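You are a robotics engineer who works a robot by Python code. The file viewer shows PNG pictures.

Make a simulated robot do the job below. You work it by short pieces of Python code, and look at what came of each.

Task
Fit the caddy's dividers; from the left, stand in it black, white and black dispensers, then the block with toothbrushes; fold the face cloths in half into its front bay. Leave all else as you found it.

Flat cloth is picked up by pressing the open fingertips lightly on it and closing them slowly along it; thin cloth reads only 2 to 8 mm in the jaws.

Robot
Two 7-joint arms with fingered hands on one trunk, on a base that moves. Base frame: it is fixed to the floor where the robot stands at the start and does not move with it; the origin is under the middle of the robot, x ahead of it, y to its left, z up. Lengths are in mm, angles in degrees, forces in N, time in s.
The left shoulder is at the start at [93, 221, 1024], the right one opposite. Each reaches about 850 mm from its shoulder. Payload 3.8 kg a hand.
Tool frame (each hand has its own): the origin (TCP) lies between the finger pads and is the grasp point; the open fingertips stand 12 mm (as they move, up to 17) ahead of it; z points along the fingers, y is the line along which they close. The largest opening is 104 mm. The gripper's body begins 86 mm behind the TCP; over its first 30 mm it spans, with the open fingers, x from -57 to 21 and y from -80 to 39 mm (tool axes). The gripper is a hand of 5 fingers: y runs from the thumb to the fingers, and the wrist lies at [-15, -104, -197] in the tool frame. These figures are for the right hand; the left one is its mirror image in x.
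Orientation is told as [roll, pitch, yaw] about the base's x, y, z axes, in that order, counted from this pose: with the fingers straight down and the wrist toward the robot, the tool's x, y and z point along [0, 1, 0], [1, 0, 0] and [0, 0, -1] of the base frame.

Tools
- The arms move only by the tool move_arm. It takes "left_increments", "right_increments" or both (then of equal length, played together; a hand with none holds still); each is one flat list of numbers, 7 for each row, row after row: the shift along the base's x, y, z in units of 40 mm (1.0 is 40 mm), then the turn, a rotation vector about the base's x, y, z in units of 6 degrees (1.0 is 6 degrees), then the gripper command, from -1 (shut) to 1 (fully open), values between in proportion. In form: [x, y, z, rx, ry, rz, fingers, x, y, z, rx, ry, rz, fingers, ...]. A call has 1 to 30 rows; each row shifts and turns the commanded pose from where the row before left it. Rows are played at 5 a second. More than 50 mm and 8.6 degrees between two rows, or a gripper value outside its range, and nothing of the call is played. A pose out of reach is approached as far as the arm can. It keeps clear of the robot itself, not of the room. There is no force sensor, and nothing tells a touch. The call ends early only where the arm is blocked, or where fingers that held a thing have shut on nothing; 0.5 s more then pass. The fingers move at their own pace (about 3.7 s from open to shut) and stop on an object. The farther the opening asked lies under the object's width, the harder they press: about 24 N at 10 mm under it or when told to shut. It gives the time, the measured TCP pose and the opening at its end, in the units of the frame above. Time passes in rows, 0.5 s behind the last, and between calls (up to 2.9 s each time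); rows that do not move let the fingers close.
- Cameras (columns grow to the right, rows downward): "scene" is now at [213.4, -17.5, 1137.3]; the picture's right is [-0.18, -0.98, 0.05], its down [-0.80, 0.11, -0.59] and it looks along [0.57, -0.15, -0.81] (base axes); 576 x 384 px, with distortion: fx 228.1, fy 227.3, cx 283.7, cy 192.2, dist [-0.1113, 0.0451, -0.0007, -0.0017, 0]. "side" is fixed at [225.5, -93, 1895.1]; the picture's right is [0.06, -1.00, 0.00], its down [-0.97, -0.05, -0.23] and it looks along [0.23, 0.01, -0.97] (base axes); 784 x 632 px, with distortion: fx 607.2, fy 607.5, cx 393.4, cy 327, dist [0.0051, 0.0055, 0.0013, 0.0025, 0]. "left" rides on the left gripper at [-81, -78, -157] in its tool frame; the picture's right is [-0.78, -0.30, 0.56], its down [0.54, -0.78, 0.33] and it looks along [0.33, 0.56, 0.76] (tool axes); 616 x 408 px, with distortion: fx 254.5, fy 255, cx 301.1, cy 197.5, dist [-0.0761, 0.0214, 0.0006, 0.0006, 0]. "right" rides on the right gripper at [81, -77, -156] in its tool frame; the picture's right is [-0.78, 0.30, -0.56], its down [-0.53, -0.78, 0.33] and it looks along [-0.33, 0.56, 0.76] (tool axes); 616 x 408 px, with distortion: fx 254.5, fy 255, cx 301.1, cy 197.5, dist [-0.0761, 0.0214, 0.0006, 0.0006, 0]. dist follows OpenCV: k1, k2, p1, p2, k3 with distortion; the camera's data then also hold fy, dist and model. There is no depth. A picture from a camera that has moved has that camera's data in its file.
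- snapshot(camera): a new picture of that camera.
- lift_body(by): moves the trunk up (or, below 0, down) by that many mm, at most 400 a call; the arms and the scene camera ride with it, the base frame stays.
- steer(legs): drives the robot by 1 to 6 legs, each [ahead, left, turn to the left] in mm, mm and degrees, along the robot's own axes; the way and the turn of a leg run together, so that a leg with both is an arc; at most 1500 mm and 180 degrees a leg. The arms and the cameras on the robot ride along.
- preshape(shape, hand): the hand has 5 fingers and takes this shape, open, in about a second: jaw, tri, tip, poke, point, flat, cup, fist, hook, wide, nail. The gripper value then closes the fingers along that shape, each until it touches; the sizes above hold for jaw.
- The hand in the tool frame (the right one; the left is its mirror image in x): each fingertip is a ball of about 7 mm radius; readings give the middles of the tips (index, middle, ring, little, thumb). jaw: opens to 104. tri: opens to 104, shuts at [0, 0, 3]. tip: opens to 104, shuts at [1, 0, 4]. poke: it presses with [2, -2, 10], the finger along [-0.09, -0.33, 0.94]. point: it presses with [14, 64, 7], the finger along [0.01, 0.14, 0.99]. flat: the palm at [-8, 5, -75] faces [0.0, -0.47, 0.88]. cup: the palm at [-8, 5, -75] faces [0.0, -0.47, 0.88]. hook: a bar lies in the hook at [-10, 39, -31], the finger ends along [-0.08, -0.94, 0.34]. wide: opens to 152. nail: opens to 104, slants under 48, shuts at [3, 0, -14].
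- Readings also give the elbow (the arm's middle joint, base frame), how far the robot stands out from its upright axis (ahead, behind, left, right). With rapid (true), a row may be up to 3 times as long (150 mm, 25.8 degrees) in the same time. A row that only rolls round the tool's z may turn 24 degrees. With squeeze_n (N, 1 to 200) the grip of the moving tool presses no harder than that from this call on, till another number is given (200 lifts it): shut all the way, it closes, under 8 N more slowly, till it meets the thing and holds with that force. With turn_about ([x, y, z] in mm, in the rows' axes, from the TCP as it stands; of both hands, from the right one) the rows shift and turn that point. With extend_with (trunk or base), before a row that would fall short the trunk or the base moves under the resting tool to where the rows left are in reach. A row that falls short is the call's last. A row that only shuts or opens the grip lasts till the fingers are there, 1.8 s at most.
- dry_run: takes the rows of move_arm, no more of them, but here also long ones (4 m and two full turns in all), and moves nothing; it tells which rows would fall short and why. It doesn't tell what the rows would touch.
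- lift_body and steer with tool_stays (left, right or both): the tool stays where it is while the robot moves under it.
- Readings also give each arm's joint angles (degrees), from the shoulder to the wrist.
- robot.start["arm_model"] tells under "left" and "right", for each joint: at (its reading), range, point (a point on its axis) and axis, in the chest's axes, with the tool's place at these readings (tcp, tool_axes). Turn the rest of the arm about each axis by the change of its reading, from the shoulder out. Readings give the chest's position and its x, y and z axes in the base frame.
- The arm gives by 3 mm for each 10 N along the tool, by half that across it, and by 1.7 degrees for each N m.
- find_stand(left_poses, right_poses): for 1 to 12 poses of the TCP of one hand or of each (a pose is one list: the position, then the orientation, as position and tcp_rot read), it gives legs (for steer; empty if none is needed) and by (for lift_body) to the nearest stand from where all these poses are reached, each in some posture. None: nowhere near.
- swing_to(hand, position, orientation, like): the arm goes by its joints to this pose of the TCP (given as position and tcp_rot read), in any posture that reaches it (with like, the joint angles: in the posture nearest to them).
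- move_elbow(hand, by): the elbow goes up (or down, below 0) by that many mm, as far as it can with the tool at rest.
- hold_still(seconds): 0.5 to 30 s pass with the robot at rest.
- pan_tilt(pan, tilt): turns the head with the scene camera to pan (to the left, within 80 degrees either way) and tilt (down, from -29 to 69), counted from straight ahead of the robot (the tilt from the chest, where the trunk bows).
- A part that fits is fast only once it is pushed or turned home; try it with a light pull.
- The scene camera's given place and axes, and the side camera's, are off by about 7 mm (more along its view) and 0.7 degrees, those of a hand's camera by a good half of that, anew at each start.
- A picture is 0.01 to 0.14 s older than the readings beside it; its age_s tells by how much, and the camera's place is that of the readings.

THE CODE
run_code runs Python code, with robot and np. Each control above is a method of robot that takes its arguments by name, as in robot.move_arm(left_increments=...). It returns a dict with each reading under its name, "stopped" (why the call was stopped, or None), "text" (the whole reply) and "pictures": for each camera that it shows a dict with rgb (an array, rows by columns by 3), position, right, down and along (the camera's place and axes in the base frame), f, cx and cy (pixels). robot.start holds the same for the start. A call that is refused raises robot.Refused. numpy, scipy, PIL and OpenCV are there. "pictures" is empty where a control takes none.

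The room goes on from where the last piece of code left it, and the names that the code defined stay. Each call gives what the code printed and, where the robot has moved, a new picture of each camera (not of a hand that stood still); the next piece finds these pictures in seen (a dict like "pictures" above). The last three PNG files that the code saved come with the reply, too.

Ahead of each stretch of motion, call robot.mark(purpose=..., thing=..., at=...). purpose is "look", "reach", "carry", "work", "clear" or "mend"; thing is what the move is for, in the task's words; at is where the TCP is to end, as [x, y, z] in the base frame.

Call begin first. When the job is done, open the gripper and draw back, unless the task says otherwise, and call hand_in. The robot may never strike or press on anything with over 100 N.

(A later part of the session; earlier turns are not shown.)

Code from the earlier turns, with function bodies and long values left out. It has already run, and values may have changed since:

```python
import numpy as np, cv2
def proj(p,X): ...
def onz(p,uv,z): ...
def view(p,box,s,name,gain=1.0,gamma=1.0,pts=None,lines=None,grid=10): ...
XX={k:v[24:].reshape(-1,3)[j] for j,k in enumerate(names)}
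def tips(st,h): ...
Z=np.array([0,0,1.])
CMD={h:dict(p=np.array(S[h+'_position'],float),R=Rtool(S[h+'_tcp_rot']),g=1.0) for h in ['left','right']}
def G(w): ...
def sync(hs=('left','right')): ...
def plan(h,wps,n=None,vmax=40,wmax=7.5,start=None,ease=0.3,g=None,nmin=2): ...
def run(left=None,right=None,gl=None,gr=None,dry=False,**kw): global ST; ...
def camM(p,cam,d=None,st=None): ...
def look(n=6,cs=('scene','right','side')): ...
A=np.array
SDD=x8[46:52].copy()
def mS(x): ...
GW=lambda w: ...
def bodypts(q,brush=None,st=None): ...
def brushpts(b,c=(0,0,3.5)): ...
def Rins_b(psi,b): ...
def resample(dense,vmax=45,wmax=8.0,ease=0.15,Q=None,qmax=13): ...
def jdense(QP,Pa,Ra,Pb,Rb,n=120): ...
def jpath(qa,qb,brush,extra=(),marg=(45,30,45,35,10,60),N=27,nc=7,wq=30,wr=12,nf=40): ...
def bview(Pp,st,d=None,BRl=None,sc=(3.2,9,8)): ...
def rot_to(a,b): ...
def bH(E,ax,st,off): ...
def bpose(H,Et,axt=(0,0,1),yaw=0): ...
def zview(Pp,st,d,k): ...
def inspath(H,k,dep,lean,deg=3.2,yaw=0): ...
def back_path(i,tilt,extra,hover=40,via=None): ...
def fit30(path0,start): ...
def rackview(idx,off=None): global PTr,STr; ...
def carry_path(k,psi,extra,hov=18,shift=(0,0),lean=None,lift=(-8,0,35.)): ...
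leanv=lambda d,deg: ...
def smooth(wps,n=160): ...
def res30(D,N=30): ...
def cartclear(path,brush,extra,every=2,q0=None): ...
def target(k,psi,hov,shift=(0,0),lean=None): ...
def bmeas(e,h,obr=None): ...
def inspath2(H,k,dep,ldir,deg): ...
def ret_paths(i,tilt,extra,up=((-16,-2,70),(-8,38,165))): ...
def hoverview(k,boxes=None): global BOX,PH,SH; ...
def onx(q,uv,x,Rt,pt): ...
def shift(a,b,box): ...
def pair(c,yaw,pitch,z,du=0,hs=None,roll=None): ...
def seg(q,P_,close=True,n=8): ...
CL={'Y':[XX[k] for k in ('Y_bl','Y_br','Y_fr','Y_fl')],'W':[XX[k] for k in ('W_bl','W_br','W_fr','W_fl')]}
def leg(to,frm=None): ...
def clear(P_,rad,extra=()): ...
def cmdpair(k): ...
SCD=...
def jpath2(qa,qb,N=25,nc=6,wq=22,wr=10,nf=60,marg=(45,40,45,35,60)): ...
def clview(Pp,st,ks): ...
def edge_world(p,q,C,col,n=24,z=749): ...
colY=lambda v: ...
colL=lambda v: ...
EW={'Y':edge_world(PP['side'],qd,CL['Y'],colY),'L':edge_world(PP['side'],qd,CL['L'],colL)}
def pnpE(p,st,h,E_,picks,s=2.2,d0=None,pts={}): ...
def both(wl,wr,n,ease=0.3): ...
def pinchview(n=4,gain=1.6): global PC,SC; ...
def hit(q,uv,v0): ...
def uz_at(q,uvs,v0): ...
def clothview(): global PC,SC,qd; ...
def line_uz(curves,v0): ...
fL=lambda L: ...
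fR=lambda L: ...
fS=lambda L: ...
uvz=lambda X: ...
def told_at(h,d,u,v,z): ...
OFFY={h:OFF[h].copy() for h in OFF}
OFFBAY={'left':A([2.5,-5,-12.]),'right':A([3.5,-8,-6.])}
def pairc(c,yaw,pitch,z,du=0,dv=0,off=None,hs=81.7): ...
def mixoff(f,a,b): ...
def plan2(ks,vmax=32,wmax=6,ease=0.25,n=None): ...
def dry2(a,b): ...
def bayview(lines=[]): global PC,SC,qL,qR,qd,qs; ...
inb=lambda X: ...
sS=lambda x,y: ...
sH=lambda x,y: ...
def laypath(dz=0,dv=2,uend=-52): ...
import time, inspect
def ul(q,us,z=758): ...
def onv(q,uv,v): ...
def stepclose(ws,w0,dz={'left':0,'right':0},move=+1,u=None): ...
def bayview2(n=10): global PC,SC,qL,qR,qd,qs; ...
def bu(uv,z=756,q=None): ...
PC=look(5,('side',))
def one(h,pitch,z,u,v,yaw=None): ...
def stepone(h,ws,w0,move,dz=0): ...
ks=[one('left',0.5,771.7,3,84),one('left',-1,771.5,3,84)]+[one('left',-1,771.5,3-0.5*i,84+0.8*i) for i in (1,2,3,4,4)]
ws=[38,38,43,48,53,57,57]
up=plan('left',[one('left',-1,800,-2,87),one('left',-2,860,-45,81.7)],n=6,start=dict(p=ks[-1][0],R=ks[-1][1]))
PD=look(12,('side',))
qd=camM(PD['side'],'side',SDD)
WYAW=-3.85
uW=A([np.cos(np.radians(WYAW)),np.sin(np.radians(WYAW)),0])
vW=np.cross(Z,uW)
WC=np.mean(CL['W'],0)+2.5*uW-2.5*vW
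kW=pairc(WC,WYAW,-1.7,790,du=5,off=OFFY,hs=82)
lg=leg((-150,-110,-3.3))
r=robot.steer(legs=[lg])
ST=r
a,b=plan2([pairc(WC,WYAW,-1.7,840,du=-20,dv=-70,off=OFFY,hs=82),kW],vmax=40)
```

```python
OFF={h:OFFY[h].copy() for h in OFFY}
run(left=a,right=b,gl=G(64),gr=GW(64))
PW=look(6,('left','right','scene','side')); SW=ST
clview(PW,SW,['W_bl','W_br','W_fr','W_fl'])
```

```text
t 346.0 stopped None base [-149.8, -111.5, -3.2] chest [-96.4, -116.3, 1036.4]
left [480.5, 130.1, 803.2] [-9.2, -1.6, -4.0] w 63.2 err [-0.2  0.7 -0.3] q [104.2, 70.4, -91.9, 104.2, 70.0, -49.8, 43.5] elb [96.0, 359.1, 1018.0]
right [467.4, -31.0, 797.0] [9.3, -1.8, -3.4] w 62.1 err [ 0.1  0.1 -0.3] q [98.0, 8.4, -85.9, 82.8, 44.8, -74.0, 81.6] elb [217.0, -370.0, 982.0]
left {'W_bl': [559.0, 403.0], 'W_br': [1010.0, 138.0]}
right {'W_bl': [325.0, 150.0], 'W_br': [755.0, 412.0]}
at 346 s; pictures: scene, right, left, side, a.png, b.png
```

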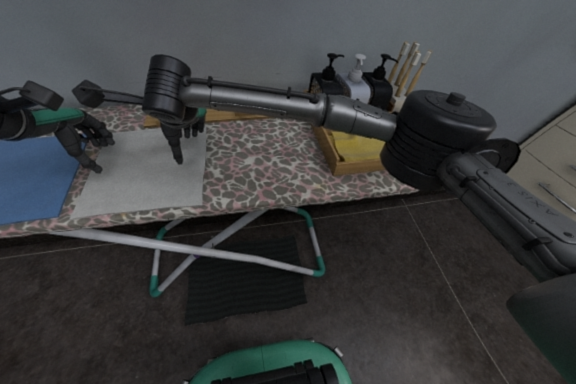

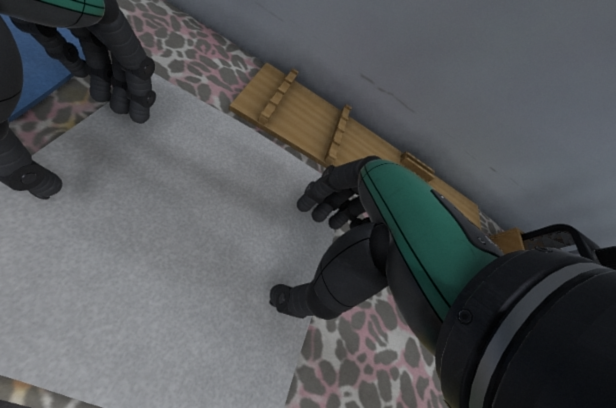

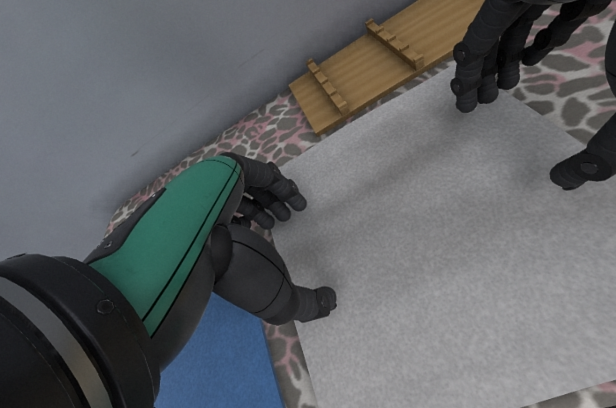

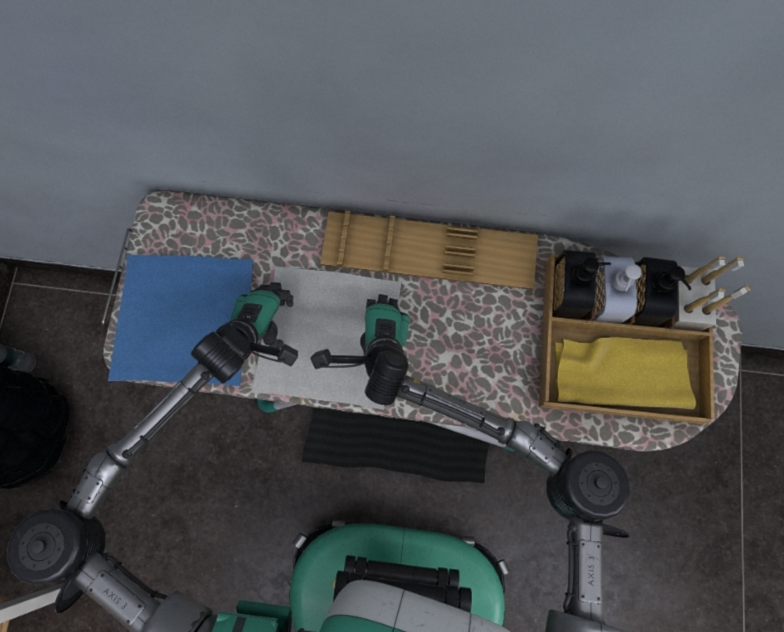

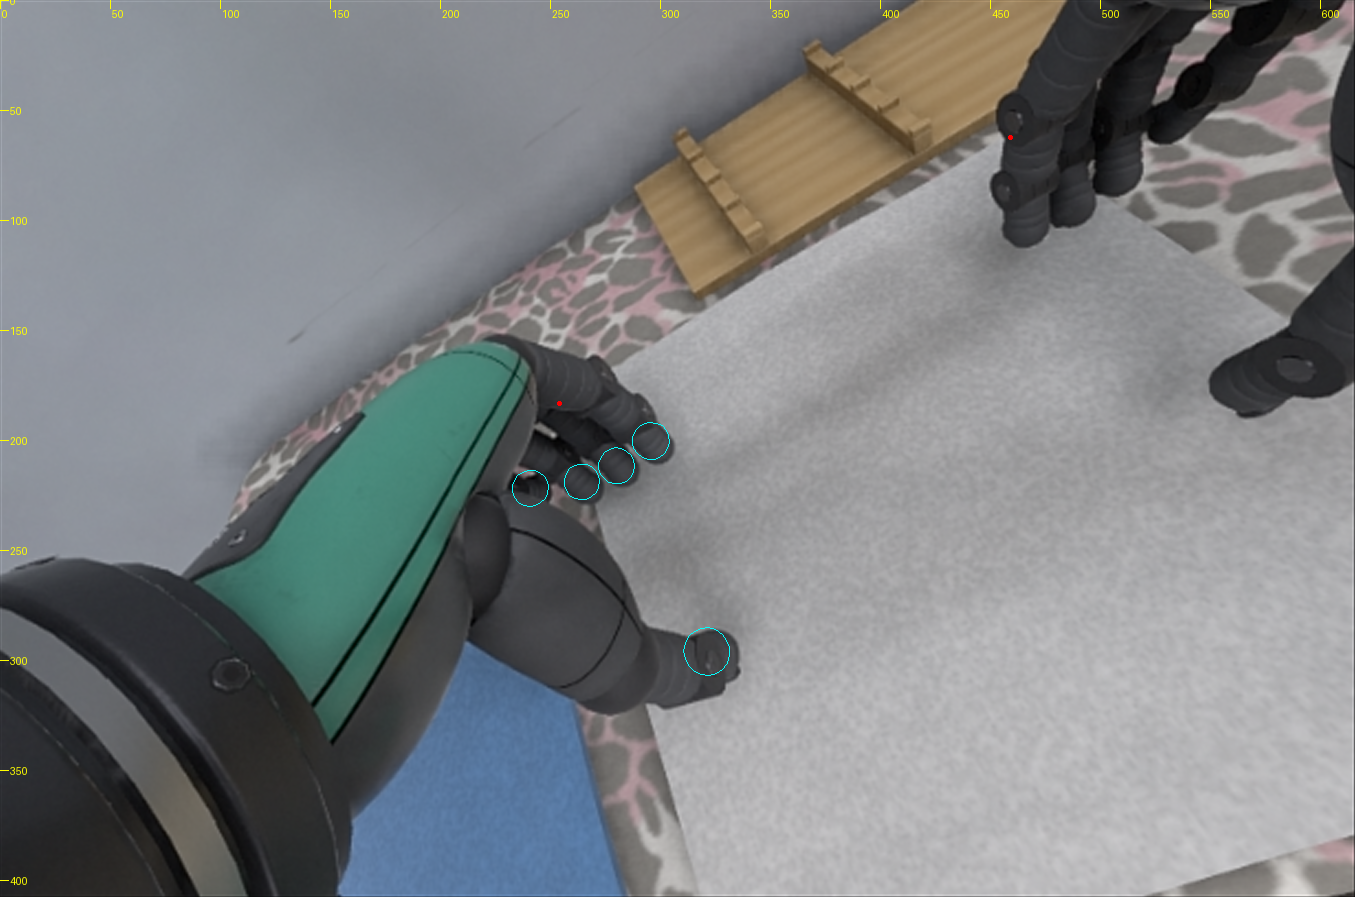

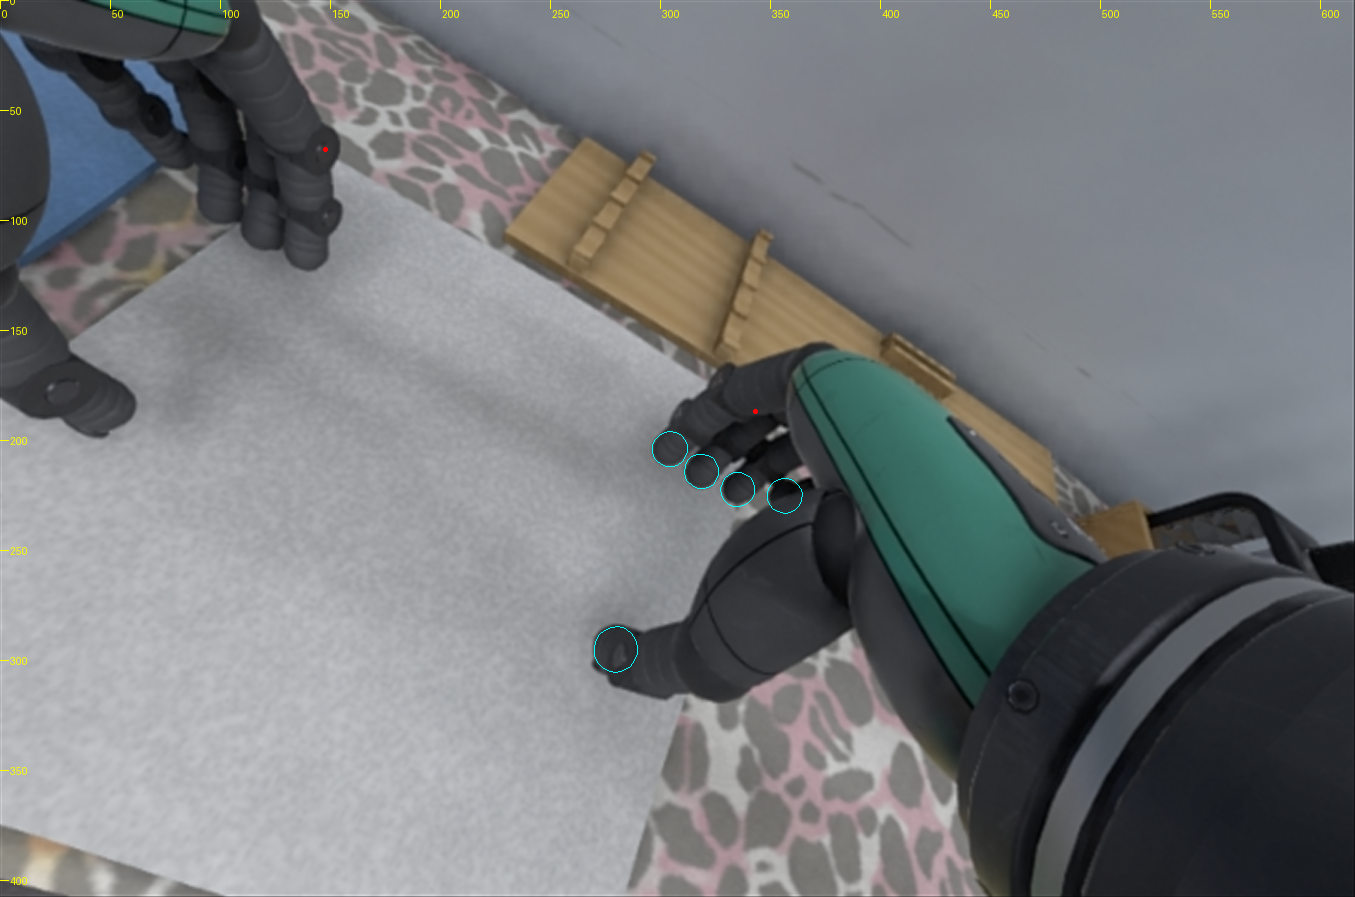

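```python
qd=camM(PD['side'],'side',SDD)
s_=6.2
picks={'back':[(211,71),(282,76),(352,83),(424,91),(494,97),(566,102),(637,109),(708,120),(779,132),(851,145),(923,157),(996,165)],
'right':[(996,165),(988,235),(982,304),(974,374),(967,444),(957,516),(945,590),(932,660),(919,734),(906,808),(895,882),(887,958)],
'front':[(887,958),(812,943),(737,931),(663,919),(588,908),(514,897),(439,887),(365,877),(290,868),(216,861),(142,855),(68,852)],
'left':[(68,852),(85,778),(101,705),(114,632),(127,560),(141,488),(156,417),(170,348),(184,277),(196,208),(206,139),(211,71)]}
EWW={}
for k,L in picks.items():
    P_=A([onz(qd,(240+u/s_,255+v/s_),749) for u,v in L]); t=np.linspace(0,1,len(P_)); tt=np.linspace(0,1,60)
    EWW[k]=np.stack([np.polyval(np.polyfit(t,P_[:,i],5),tt) for i in range(3)],1)
view(qd,(240,255,415,420),6.2,'c.png',gain=1.3,gamma=0.9,grid=10,pts=np.concatenate([proj(qd,e[::3]) for e in EWW.values()]))
dL,qLw=pnpE(PW['left'],SW,'left',EWW,{'back':[(630,359),(690,322),(800,256),(900,202),(985,152)],'right':[(1120,205),(1180,252),(1270,318)],'front':[(1160,893),(1250,862),(1345,837)],'left':[(648,715),(672,800),(697,890)]})
dR,qRw=pnpE(PW['right'],SW,'right',EWW,{'back':[(345,167),(430,213),(520,263),(600,311),(700,374)],'left':[(228,233),(150,289),(80,340)],'front':[(5,826),(100,855),(215,892)],'right':[(684,705),(655,800),(628,890)]})
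view(qLw,(0,0,616,408),2.2,'a.png',gain=1.2,gamma=0.8,pts=np.concatenate([proj(qLw,e) for e in EWW.values()]),grid=50)
view(qRw,(0,0,616,408),2.2,'b.png',gain=1.2,gamma=0.8,pts=np.concatenate([proj(qRw,e) for e in EWW.values()]),grid=50)
```

```text
left [  1.6   0.8 -11.4  -0.2   0.6  -0.1] [-0.6 -0.2  0.9  1.2 -2.  -1.6  0.7  0.5 -1.4  0.1  0.7 -0.3  0.1  0.5]
right [ 5.4 -2.5 -8.9  0.8  0.4 -0.5] [ 0.6 -0.7 -0.6  0.8 -0.8  0.1  0.   0.4 -0.1 -0.4 -0.2  0.6  0.1 -0.2]
at 346 s; pictures: c.png, a.png, b.png
```

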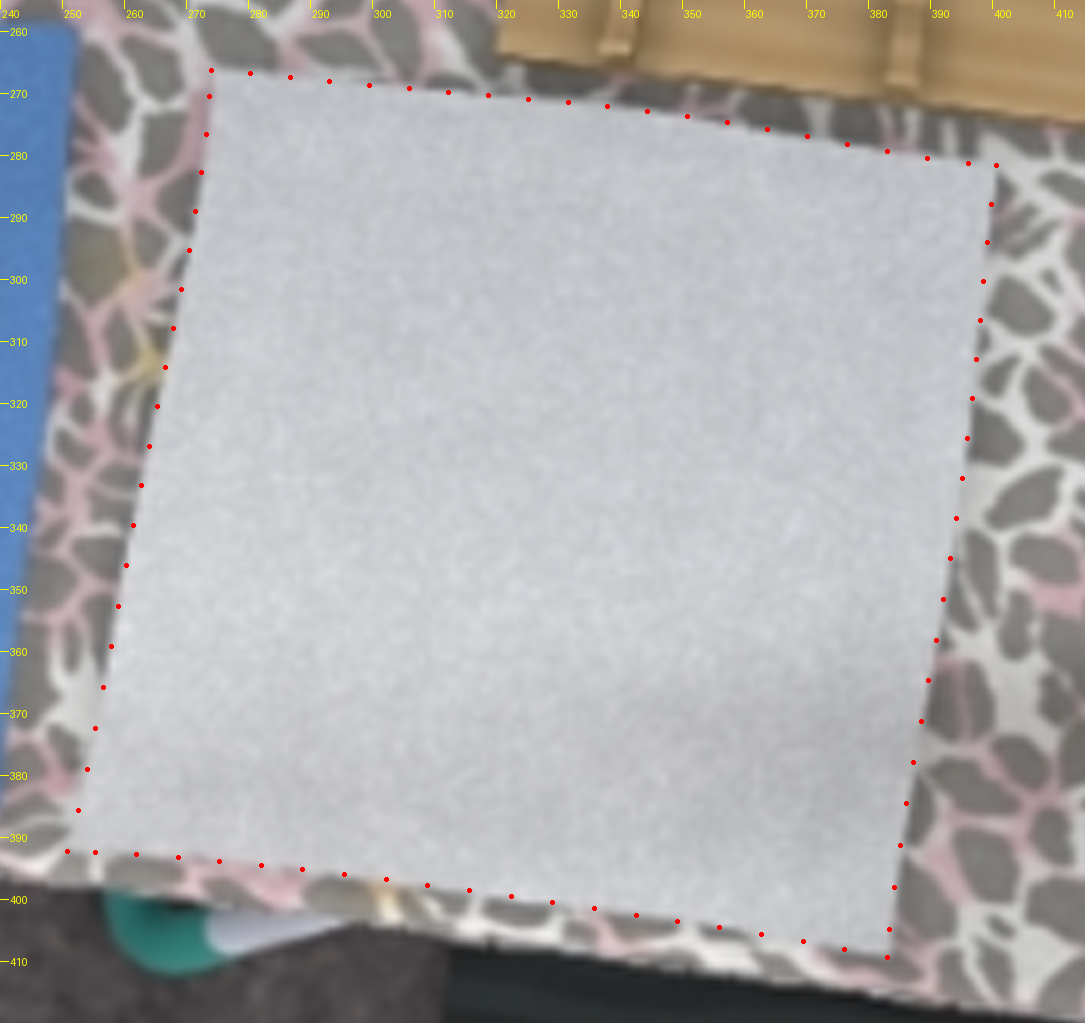

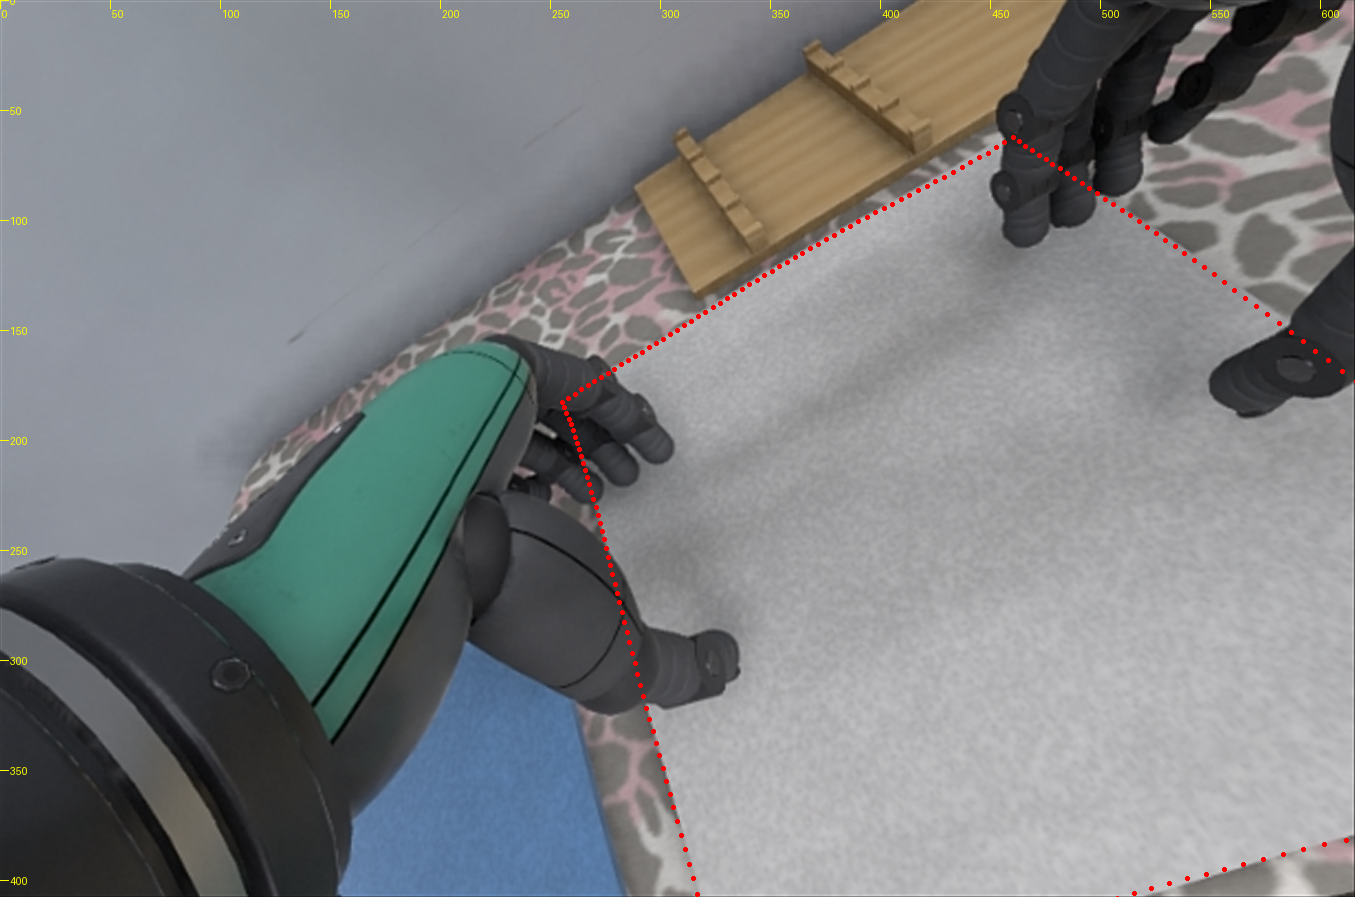

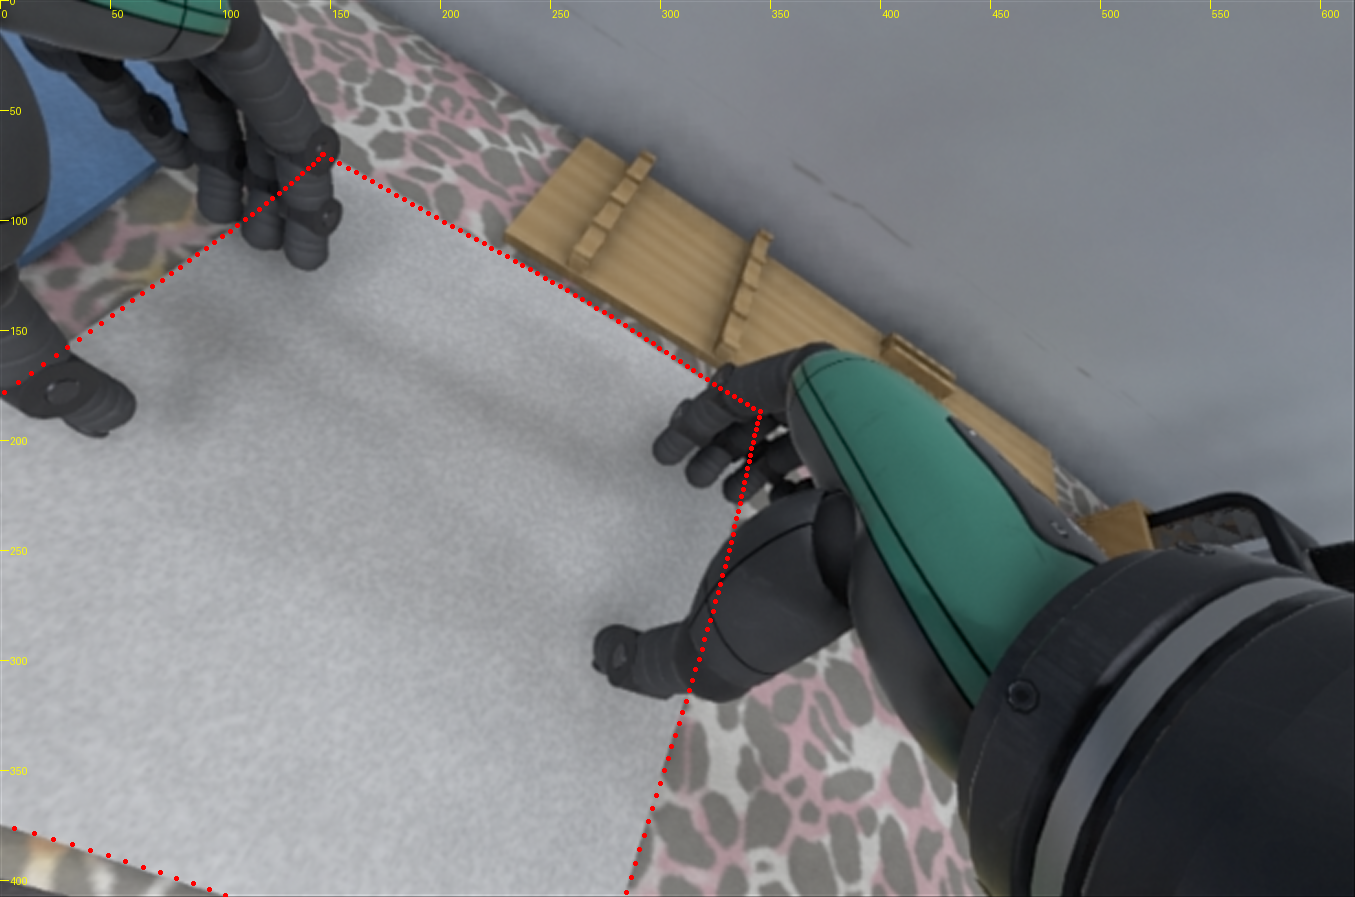

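```python
OFFW={'left':A([1.5,0,-13.0]),'right':A([4.8,-3.0,-7.5])}
def edged(E_,u,off):
    for h in ('left','right'):
        T=tips(ST,h)+off[h]; f=T[:2].mean(0); th=T[4]; v=np.cross(Z,u)
        b=E_['back'][np.argmin(np.abs((E_['back']-f)@v))]; fr=E_['front'][np.argmin(np.abs((E_['front']-th)@v))]; sd=E_[h][np.argmin(np.abs((E_[h]-th)@u))]
        print(h,'fingers to back %.1f thumb to front %.1f thumb to side %.1f'%((b-f)@u,(th-fr)@u,abs((sd-th)@v)),'z',np.round(T[:,2],1))
edged(EWW,uW,OFFW)
k=pairc(WC,WYAW,-1.7,761.3,du=5,off=OFFW,hs=82)
print({h:np.round(k[h][0],1) for h in k})
a,b=plan2([k],n=6,ease=0.45)
robot.mark(purpose='reach',thing='white face cloth',at=[float(x) for x in k['right'][0]])
run(left=a,right=b)
edged(EWW,uW,OFFW)
pinchview(gain=1.3)
```

```text
left fingers to back 81.5 thumb to front 91.5 thumb to side 43.7 z [789.2 785.6 787.1 796.4 786.7]
right fingers to back 79.5 thumb to front 93.4 thumb to side 44.1 z [787.5 784.7 786.  796.7 785.4]
{'left': array([480.2, 128.3, 774.3]), 'right': array([465.9, -32.3, 768.8])}
t 347.6 stopped None base [-149.8, -111.5, -3.2] chest [-97.1, -116.4, 1036.9]
left [480.2, 128.5, 776.8] [-9.2, -1.8, -4.0] w 63.2 err [-0.   0.2  2.5] q [101.1, 69.7, -92.9, 103.7, 66.7, -46.5, 45.5] elb [98.1, 358.0, 1010.8]
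right [465.2, -32.3, 769.8] [9.4, -2.0, -3.3] w 62.3 err [-0.7  0.   1. ] q [96.1, 8.7, -88.2, 82.6, 42.6, -71.4, 83.3] elb [214.9, -372.0, 971.0]
left fingers to back 81.7 thumb to front 91.3 thumb to side 45.3 z [762.9 759.3 760.9 770.1 760.2]
right fingers to back 81.3 thumb to front 92.3 thumb to side 43.6 z [760.5 757.6 758.8 769.6 758.3]
at 348 s; pictures: scene, right, left, side, a.png, b.png
```

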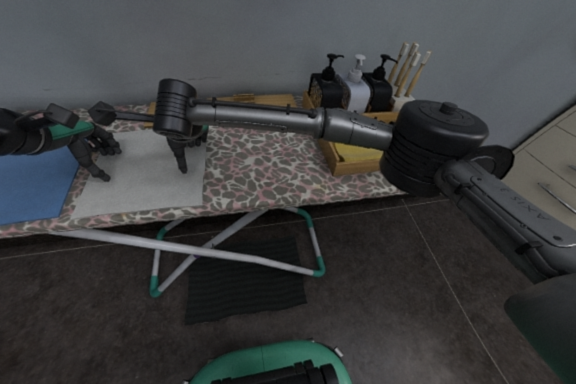

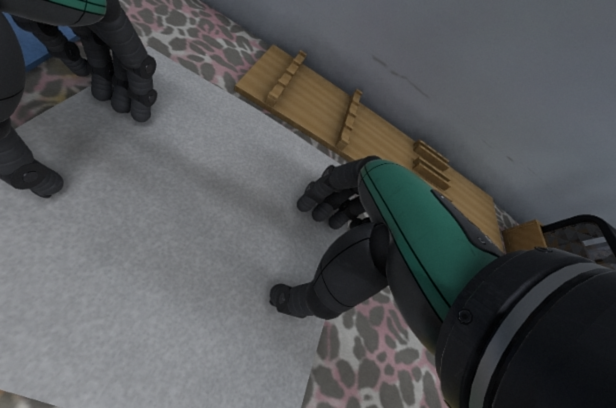

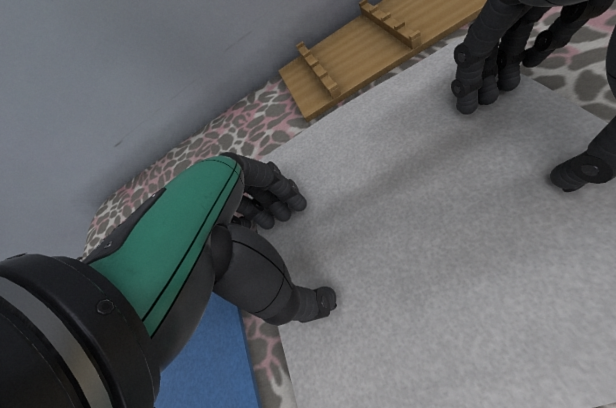

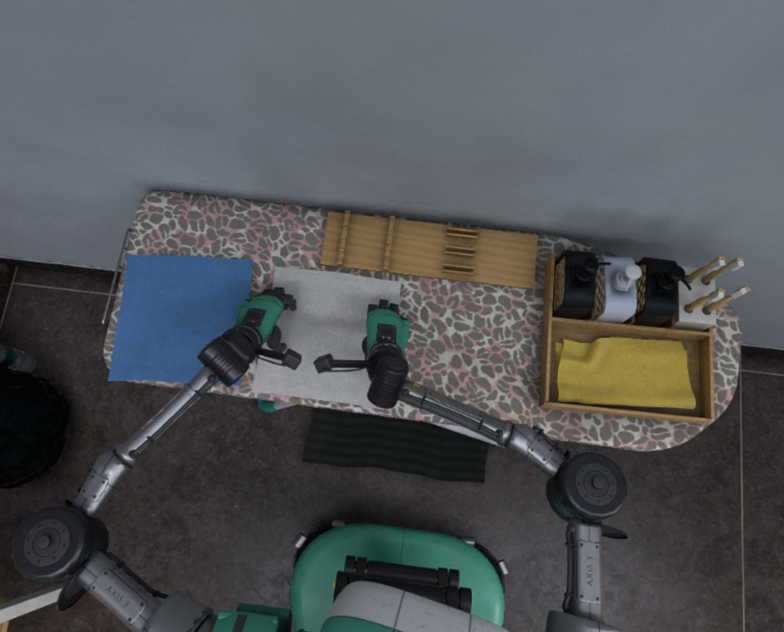

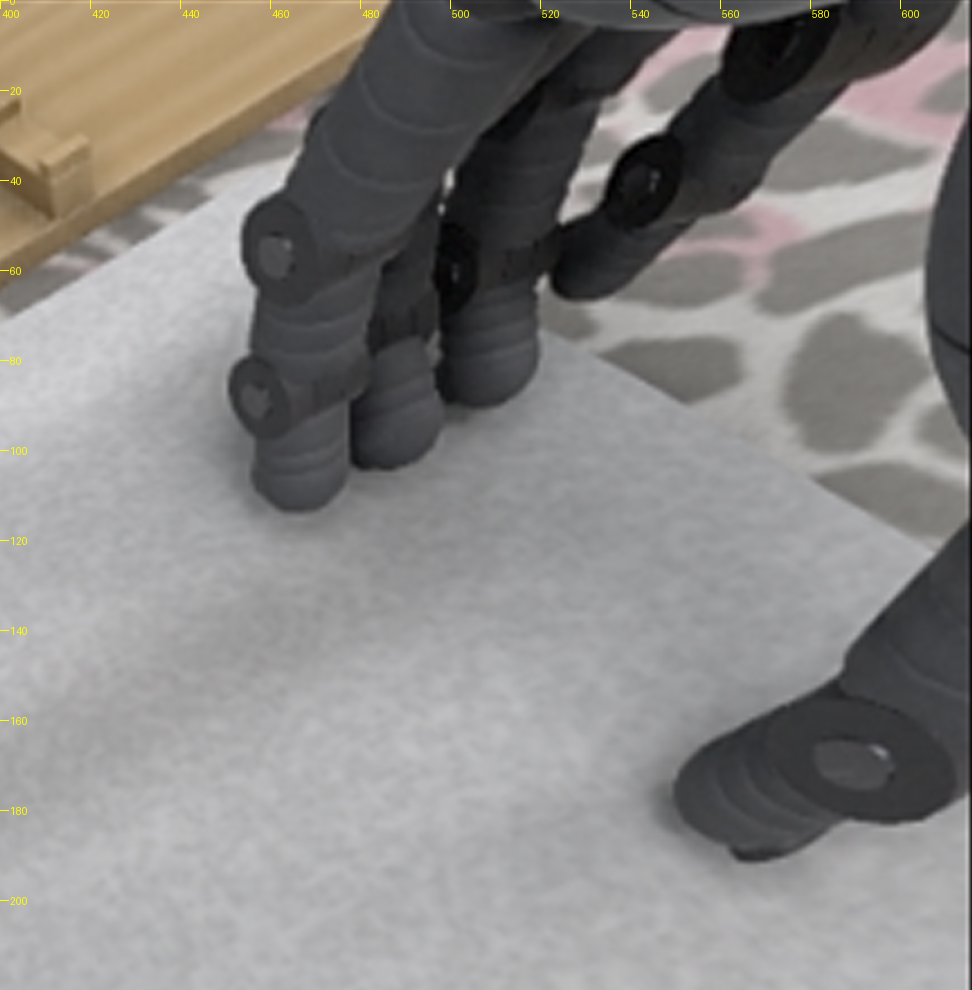

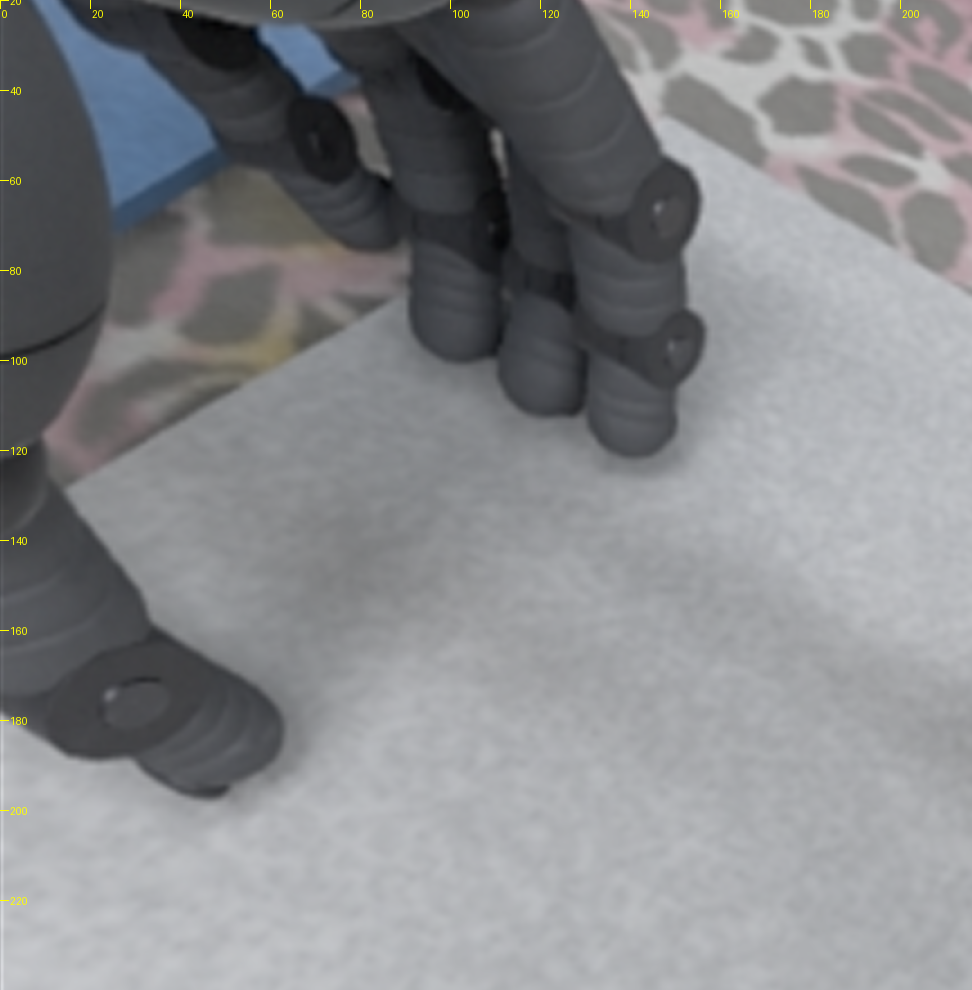

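```python
robot.mark(purpose='work',thing='white face cloth',at=[float(x) for x in CMD['right']['p']])
stepclose([64,59,54,49,44,39,34,29,24,20,16,16],64,dz={'left':0.2,'right':-0.9},move=0)
pinchview(gain=1.3)
```

```text
t 351.9 stopped None base [-149.8, -111.5, -3.2] chest [-97.2, -116.5, 1036.9]
left [480.9, 127.8, 777.0] [-9.2, -1.9, -4.1] w 15.1 err [ 0.7 -0.5  2.5] q [101.1, 69.6, -92.8, 103.6, 66.7, -46.4, 45.4] elb [98.9, 356.9, 1011.1]
right [466.2, -32.1, 770.5] [9.4, -2.1, -3.2] w 15.0 err [0.3 0.2 2.6] q [96.1, 8.6, -88.2, 82.5, 42.6, -71.3, 83.2] elb [215.0, -370.9, 971.0]
at 352 s; pictures: scene, right, left, side, a.png, b.png
```

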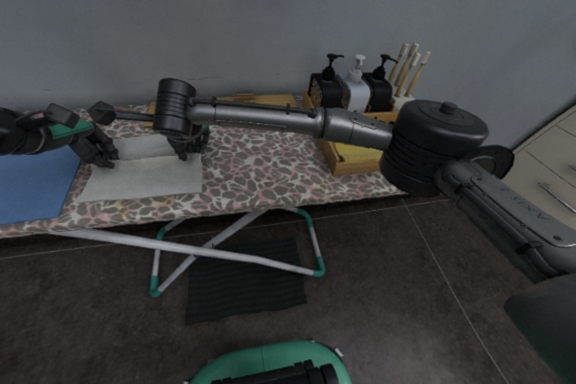

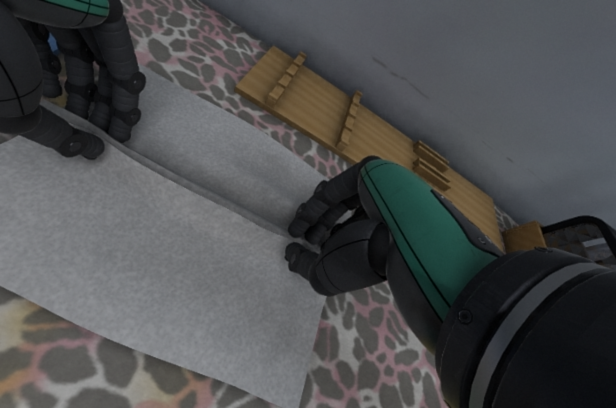

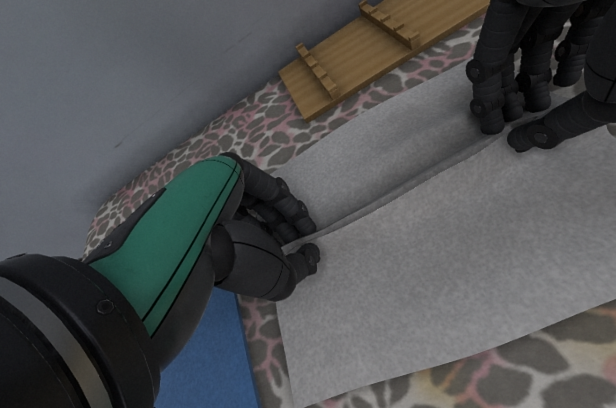

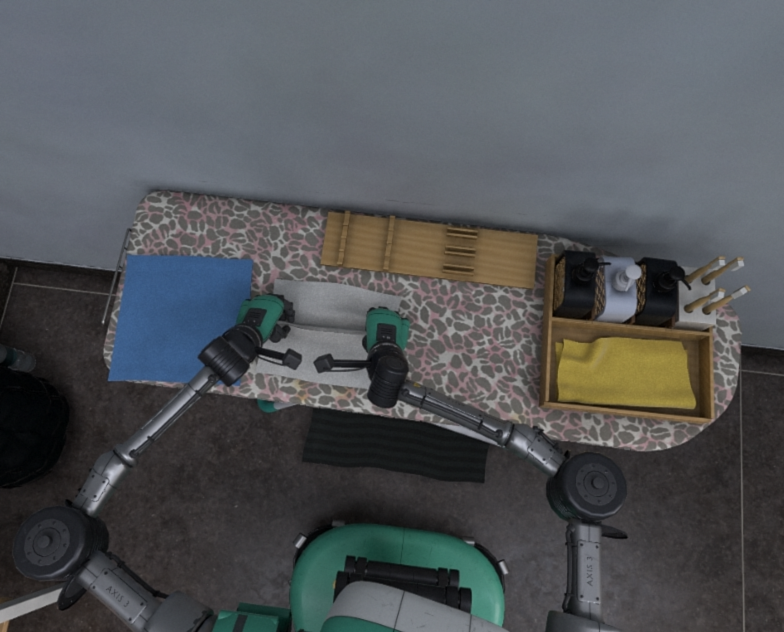

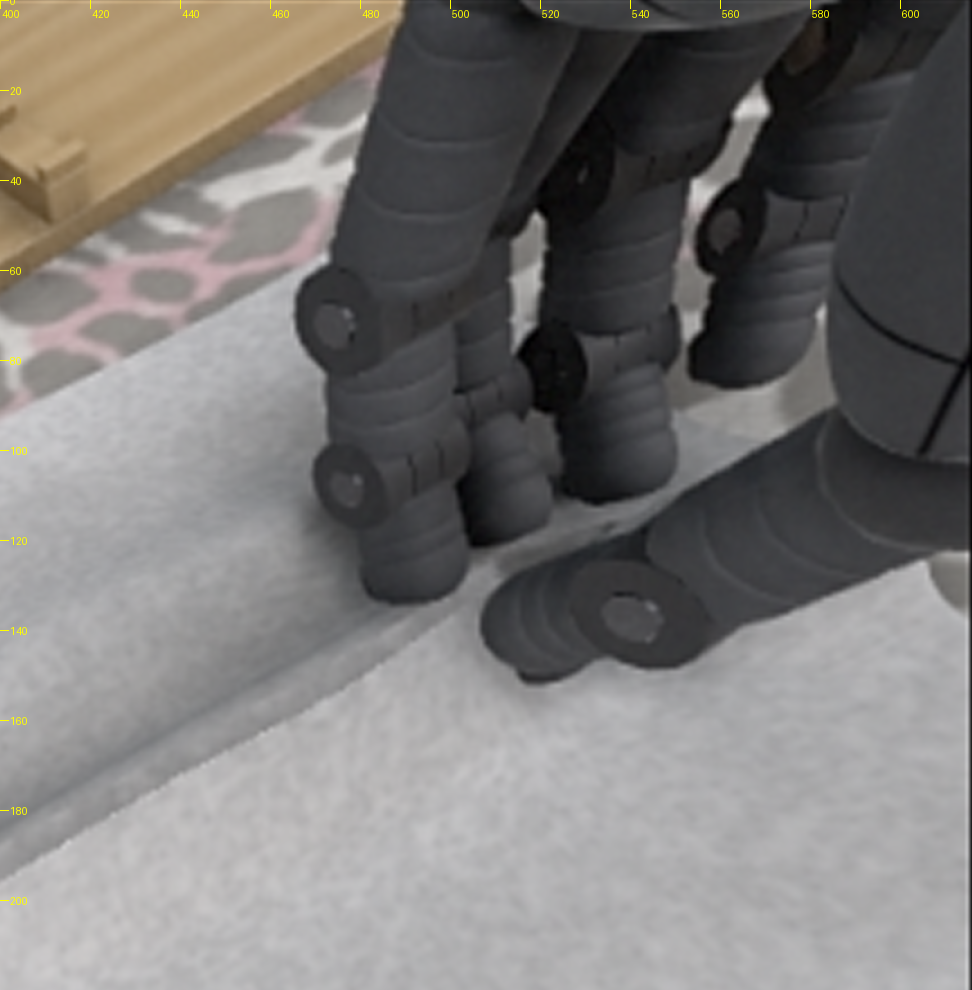

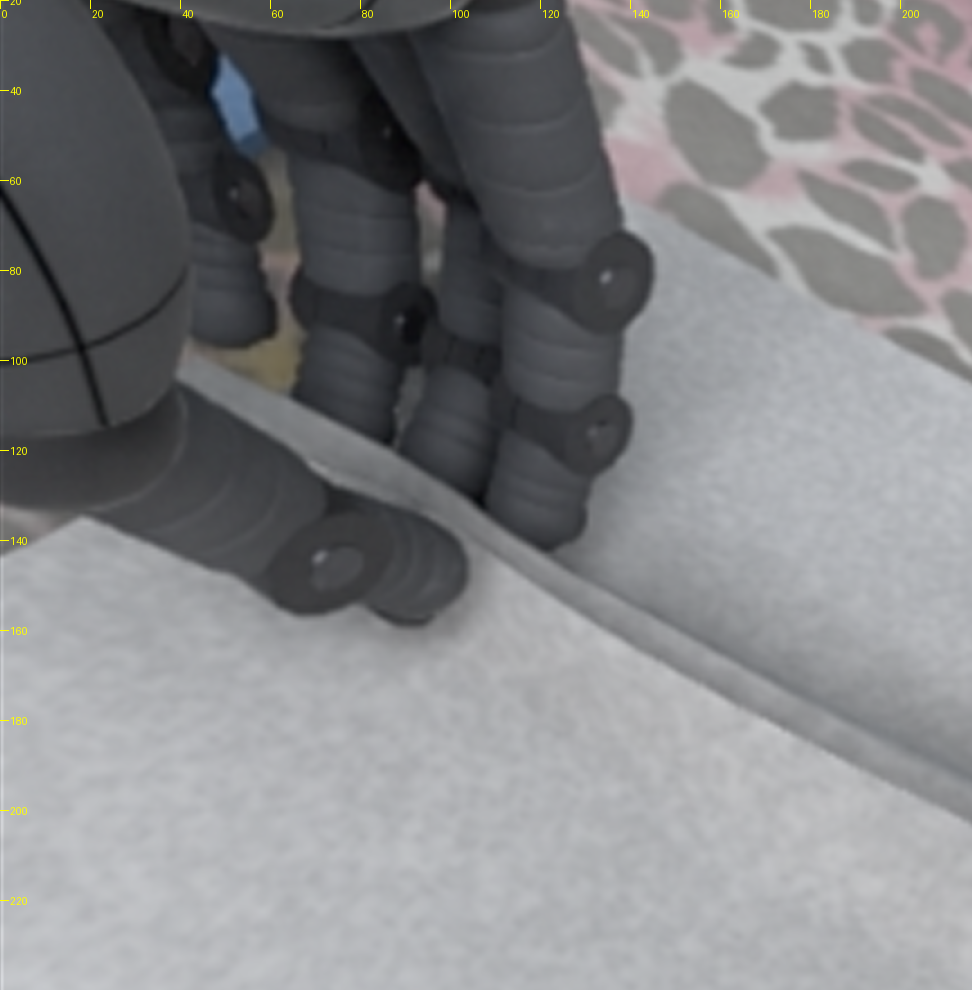

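```python
qd=camM(PC['side'],'side',SDD)
view(qd,(240,255,415,420),6.2,'c.png',gain=1.3,gamma=0.9,grid=10,pts=np.concatenate([proj(qd,e[::3]) for e in EWW.values()]))
view(PC['right'],(240,170,360,290),8,'b.png',gain=1.6,gamma=0.9,grid=10); view(PC['left'],(250,170,370,290),8,'a.png',gain=1.6,gamma=0.9,grid=10)
for h in ('left','right'): print(h,np.round(ST[h+'_fingertips'],1).tolist())
```

```text
left [[-6.1, 14.0, 4.4], [11.0, 15.6, 3.2], [27.2, 12.9, 0.7], [42.2, 14.1, -11.9], [-0.8, -6.3, 0.1]]
right [[5.9, 13.2, 3.3], [-11.4, 14.0, 3.1], [-28.2, 12.2, 1.5], [-41.8, 12.8, -12.1], [1.4, -5.5, -0.4]]
at 352 s; pictures: c.png, b.png, a.png
```

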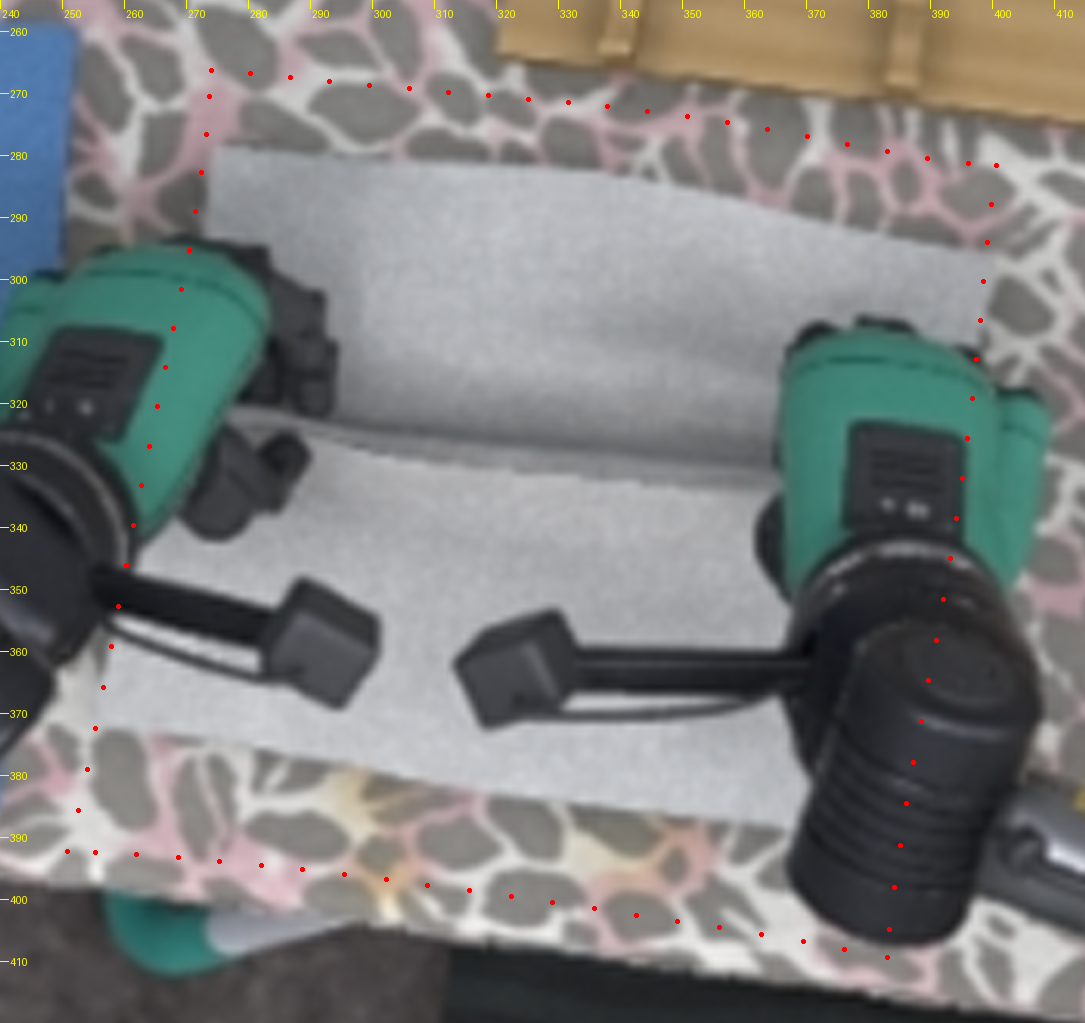

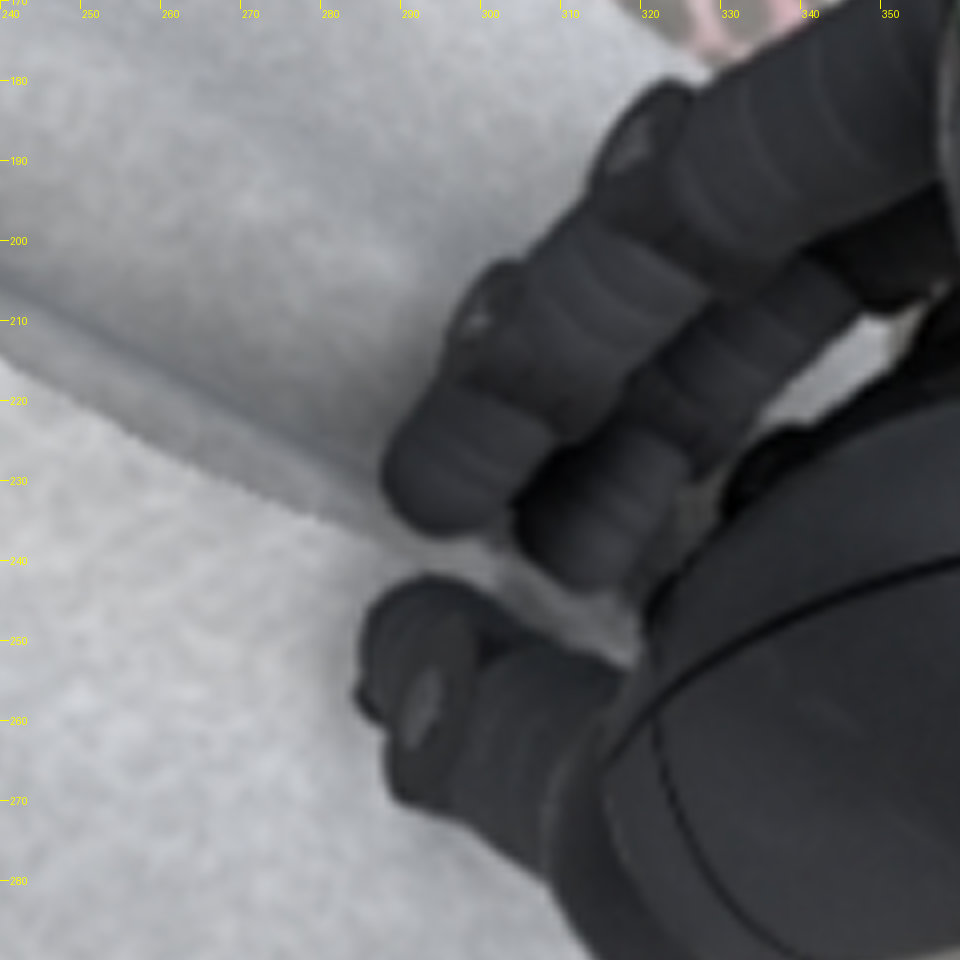

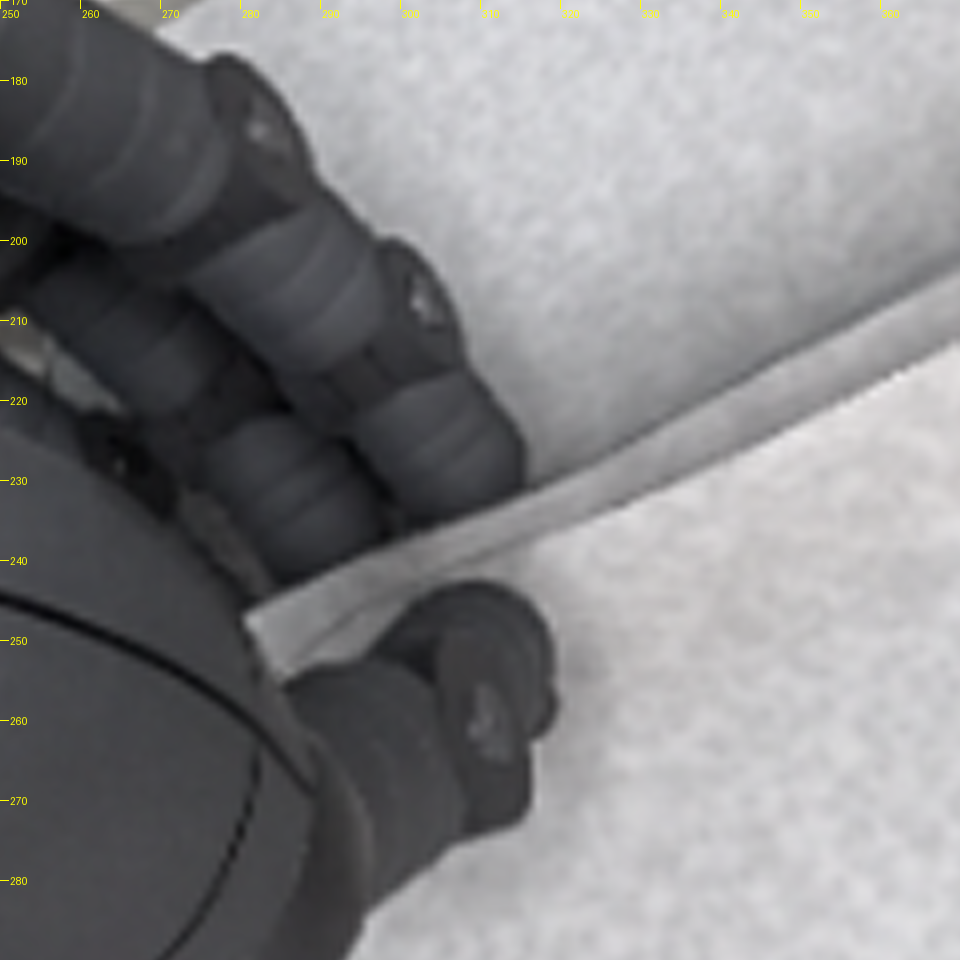

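```python
PC=look(12,('left','right','scene','side')); SC=ST; qd=camM(PC['side'],'side',SDD)
qL=camM(PC['left'],'left',dL,SC); qR=camM(PC['right'],'right',dR,SC)
view(qd,(270,305,380,350),11,'c.png',gain=1.3,gamma=1.3,grid=10)
view(qL,(270,90,570,270),4.2,'a.png',gain=1.7,gamma=1.1,grid=10); view(qR,(30,90,330,270),4.2,'b.png',gain=1.7,gamma=1.1,grid=10)
```

```text
at 352 s; pictures: c.png, a.png, b.png
```

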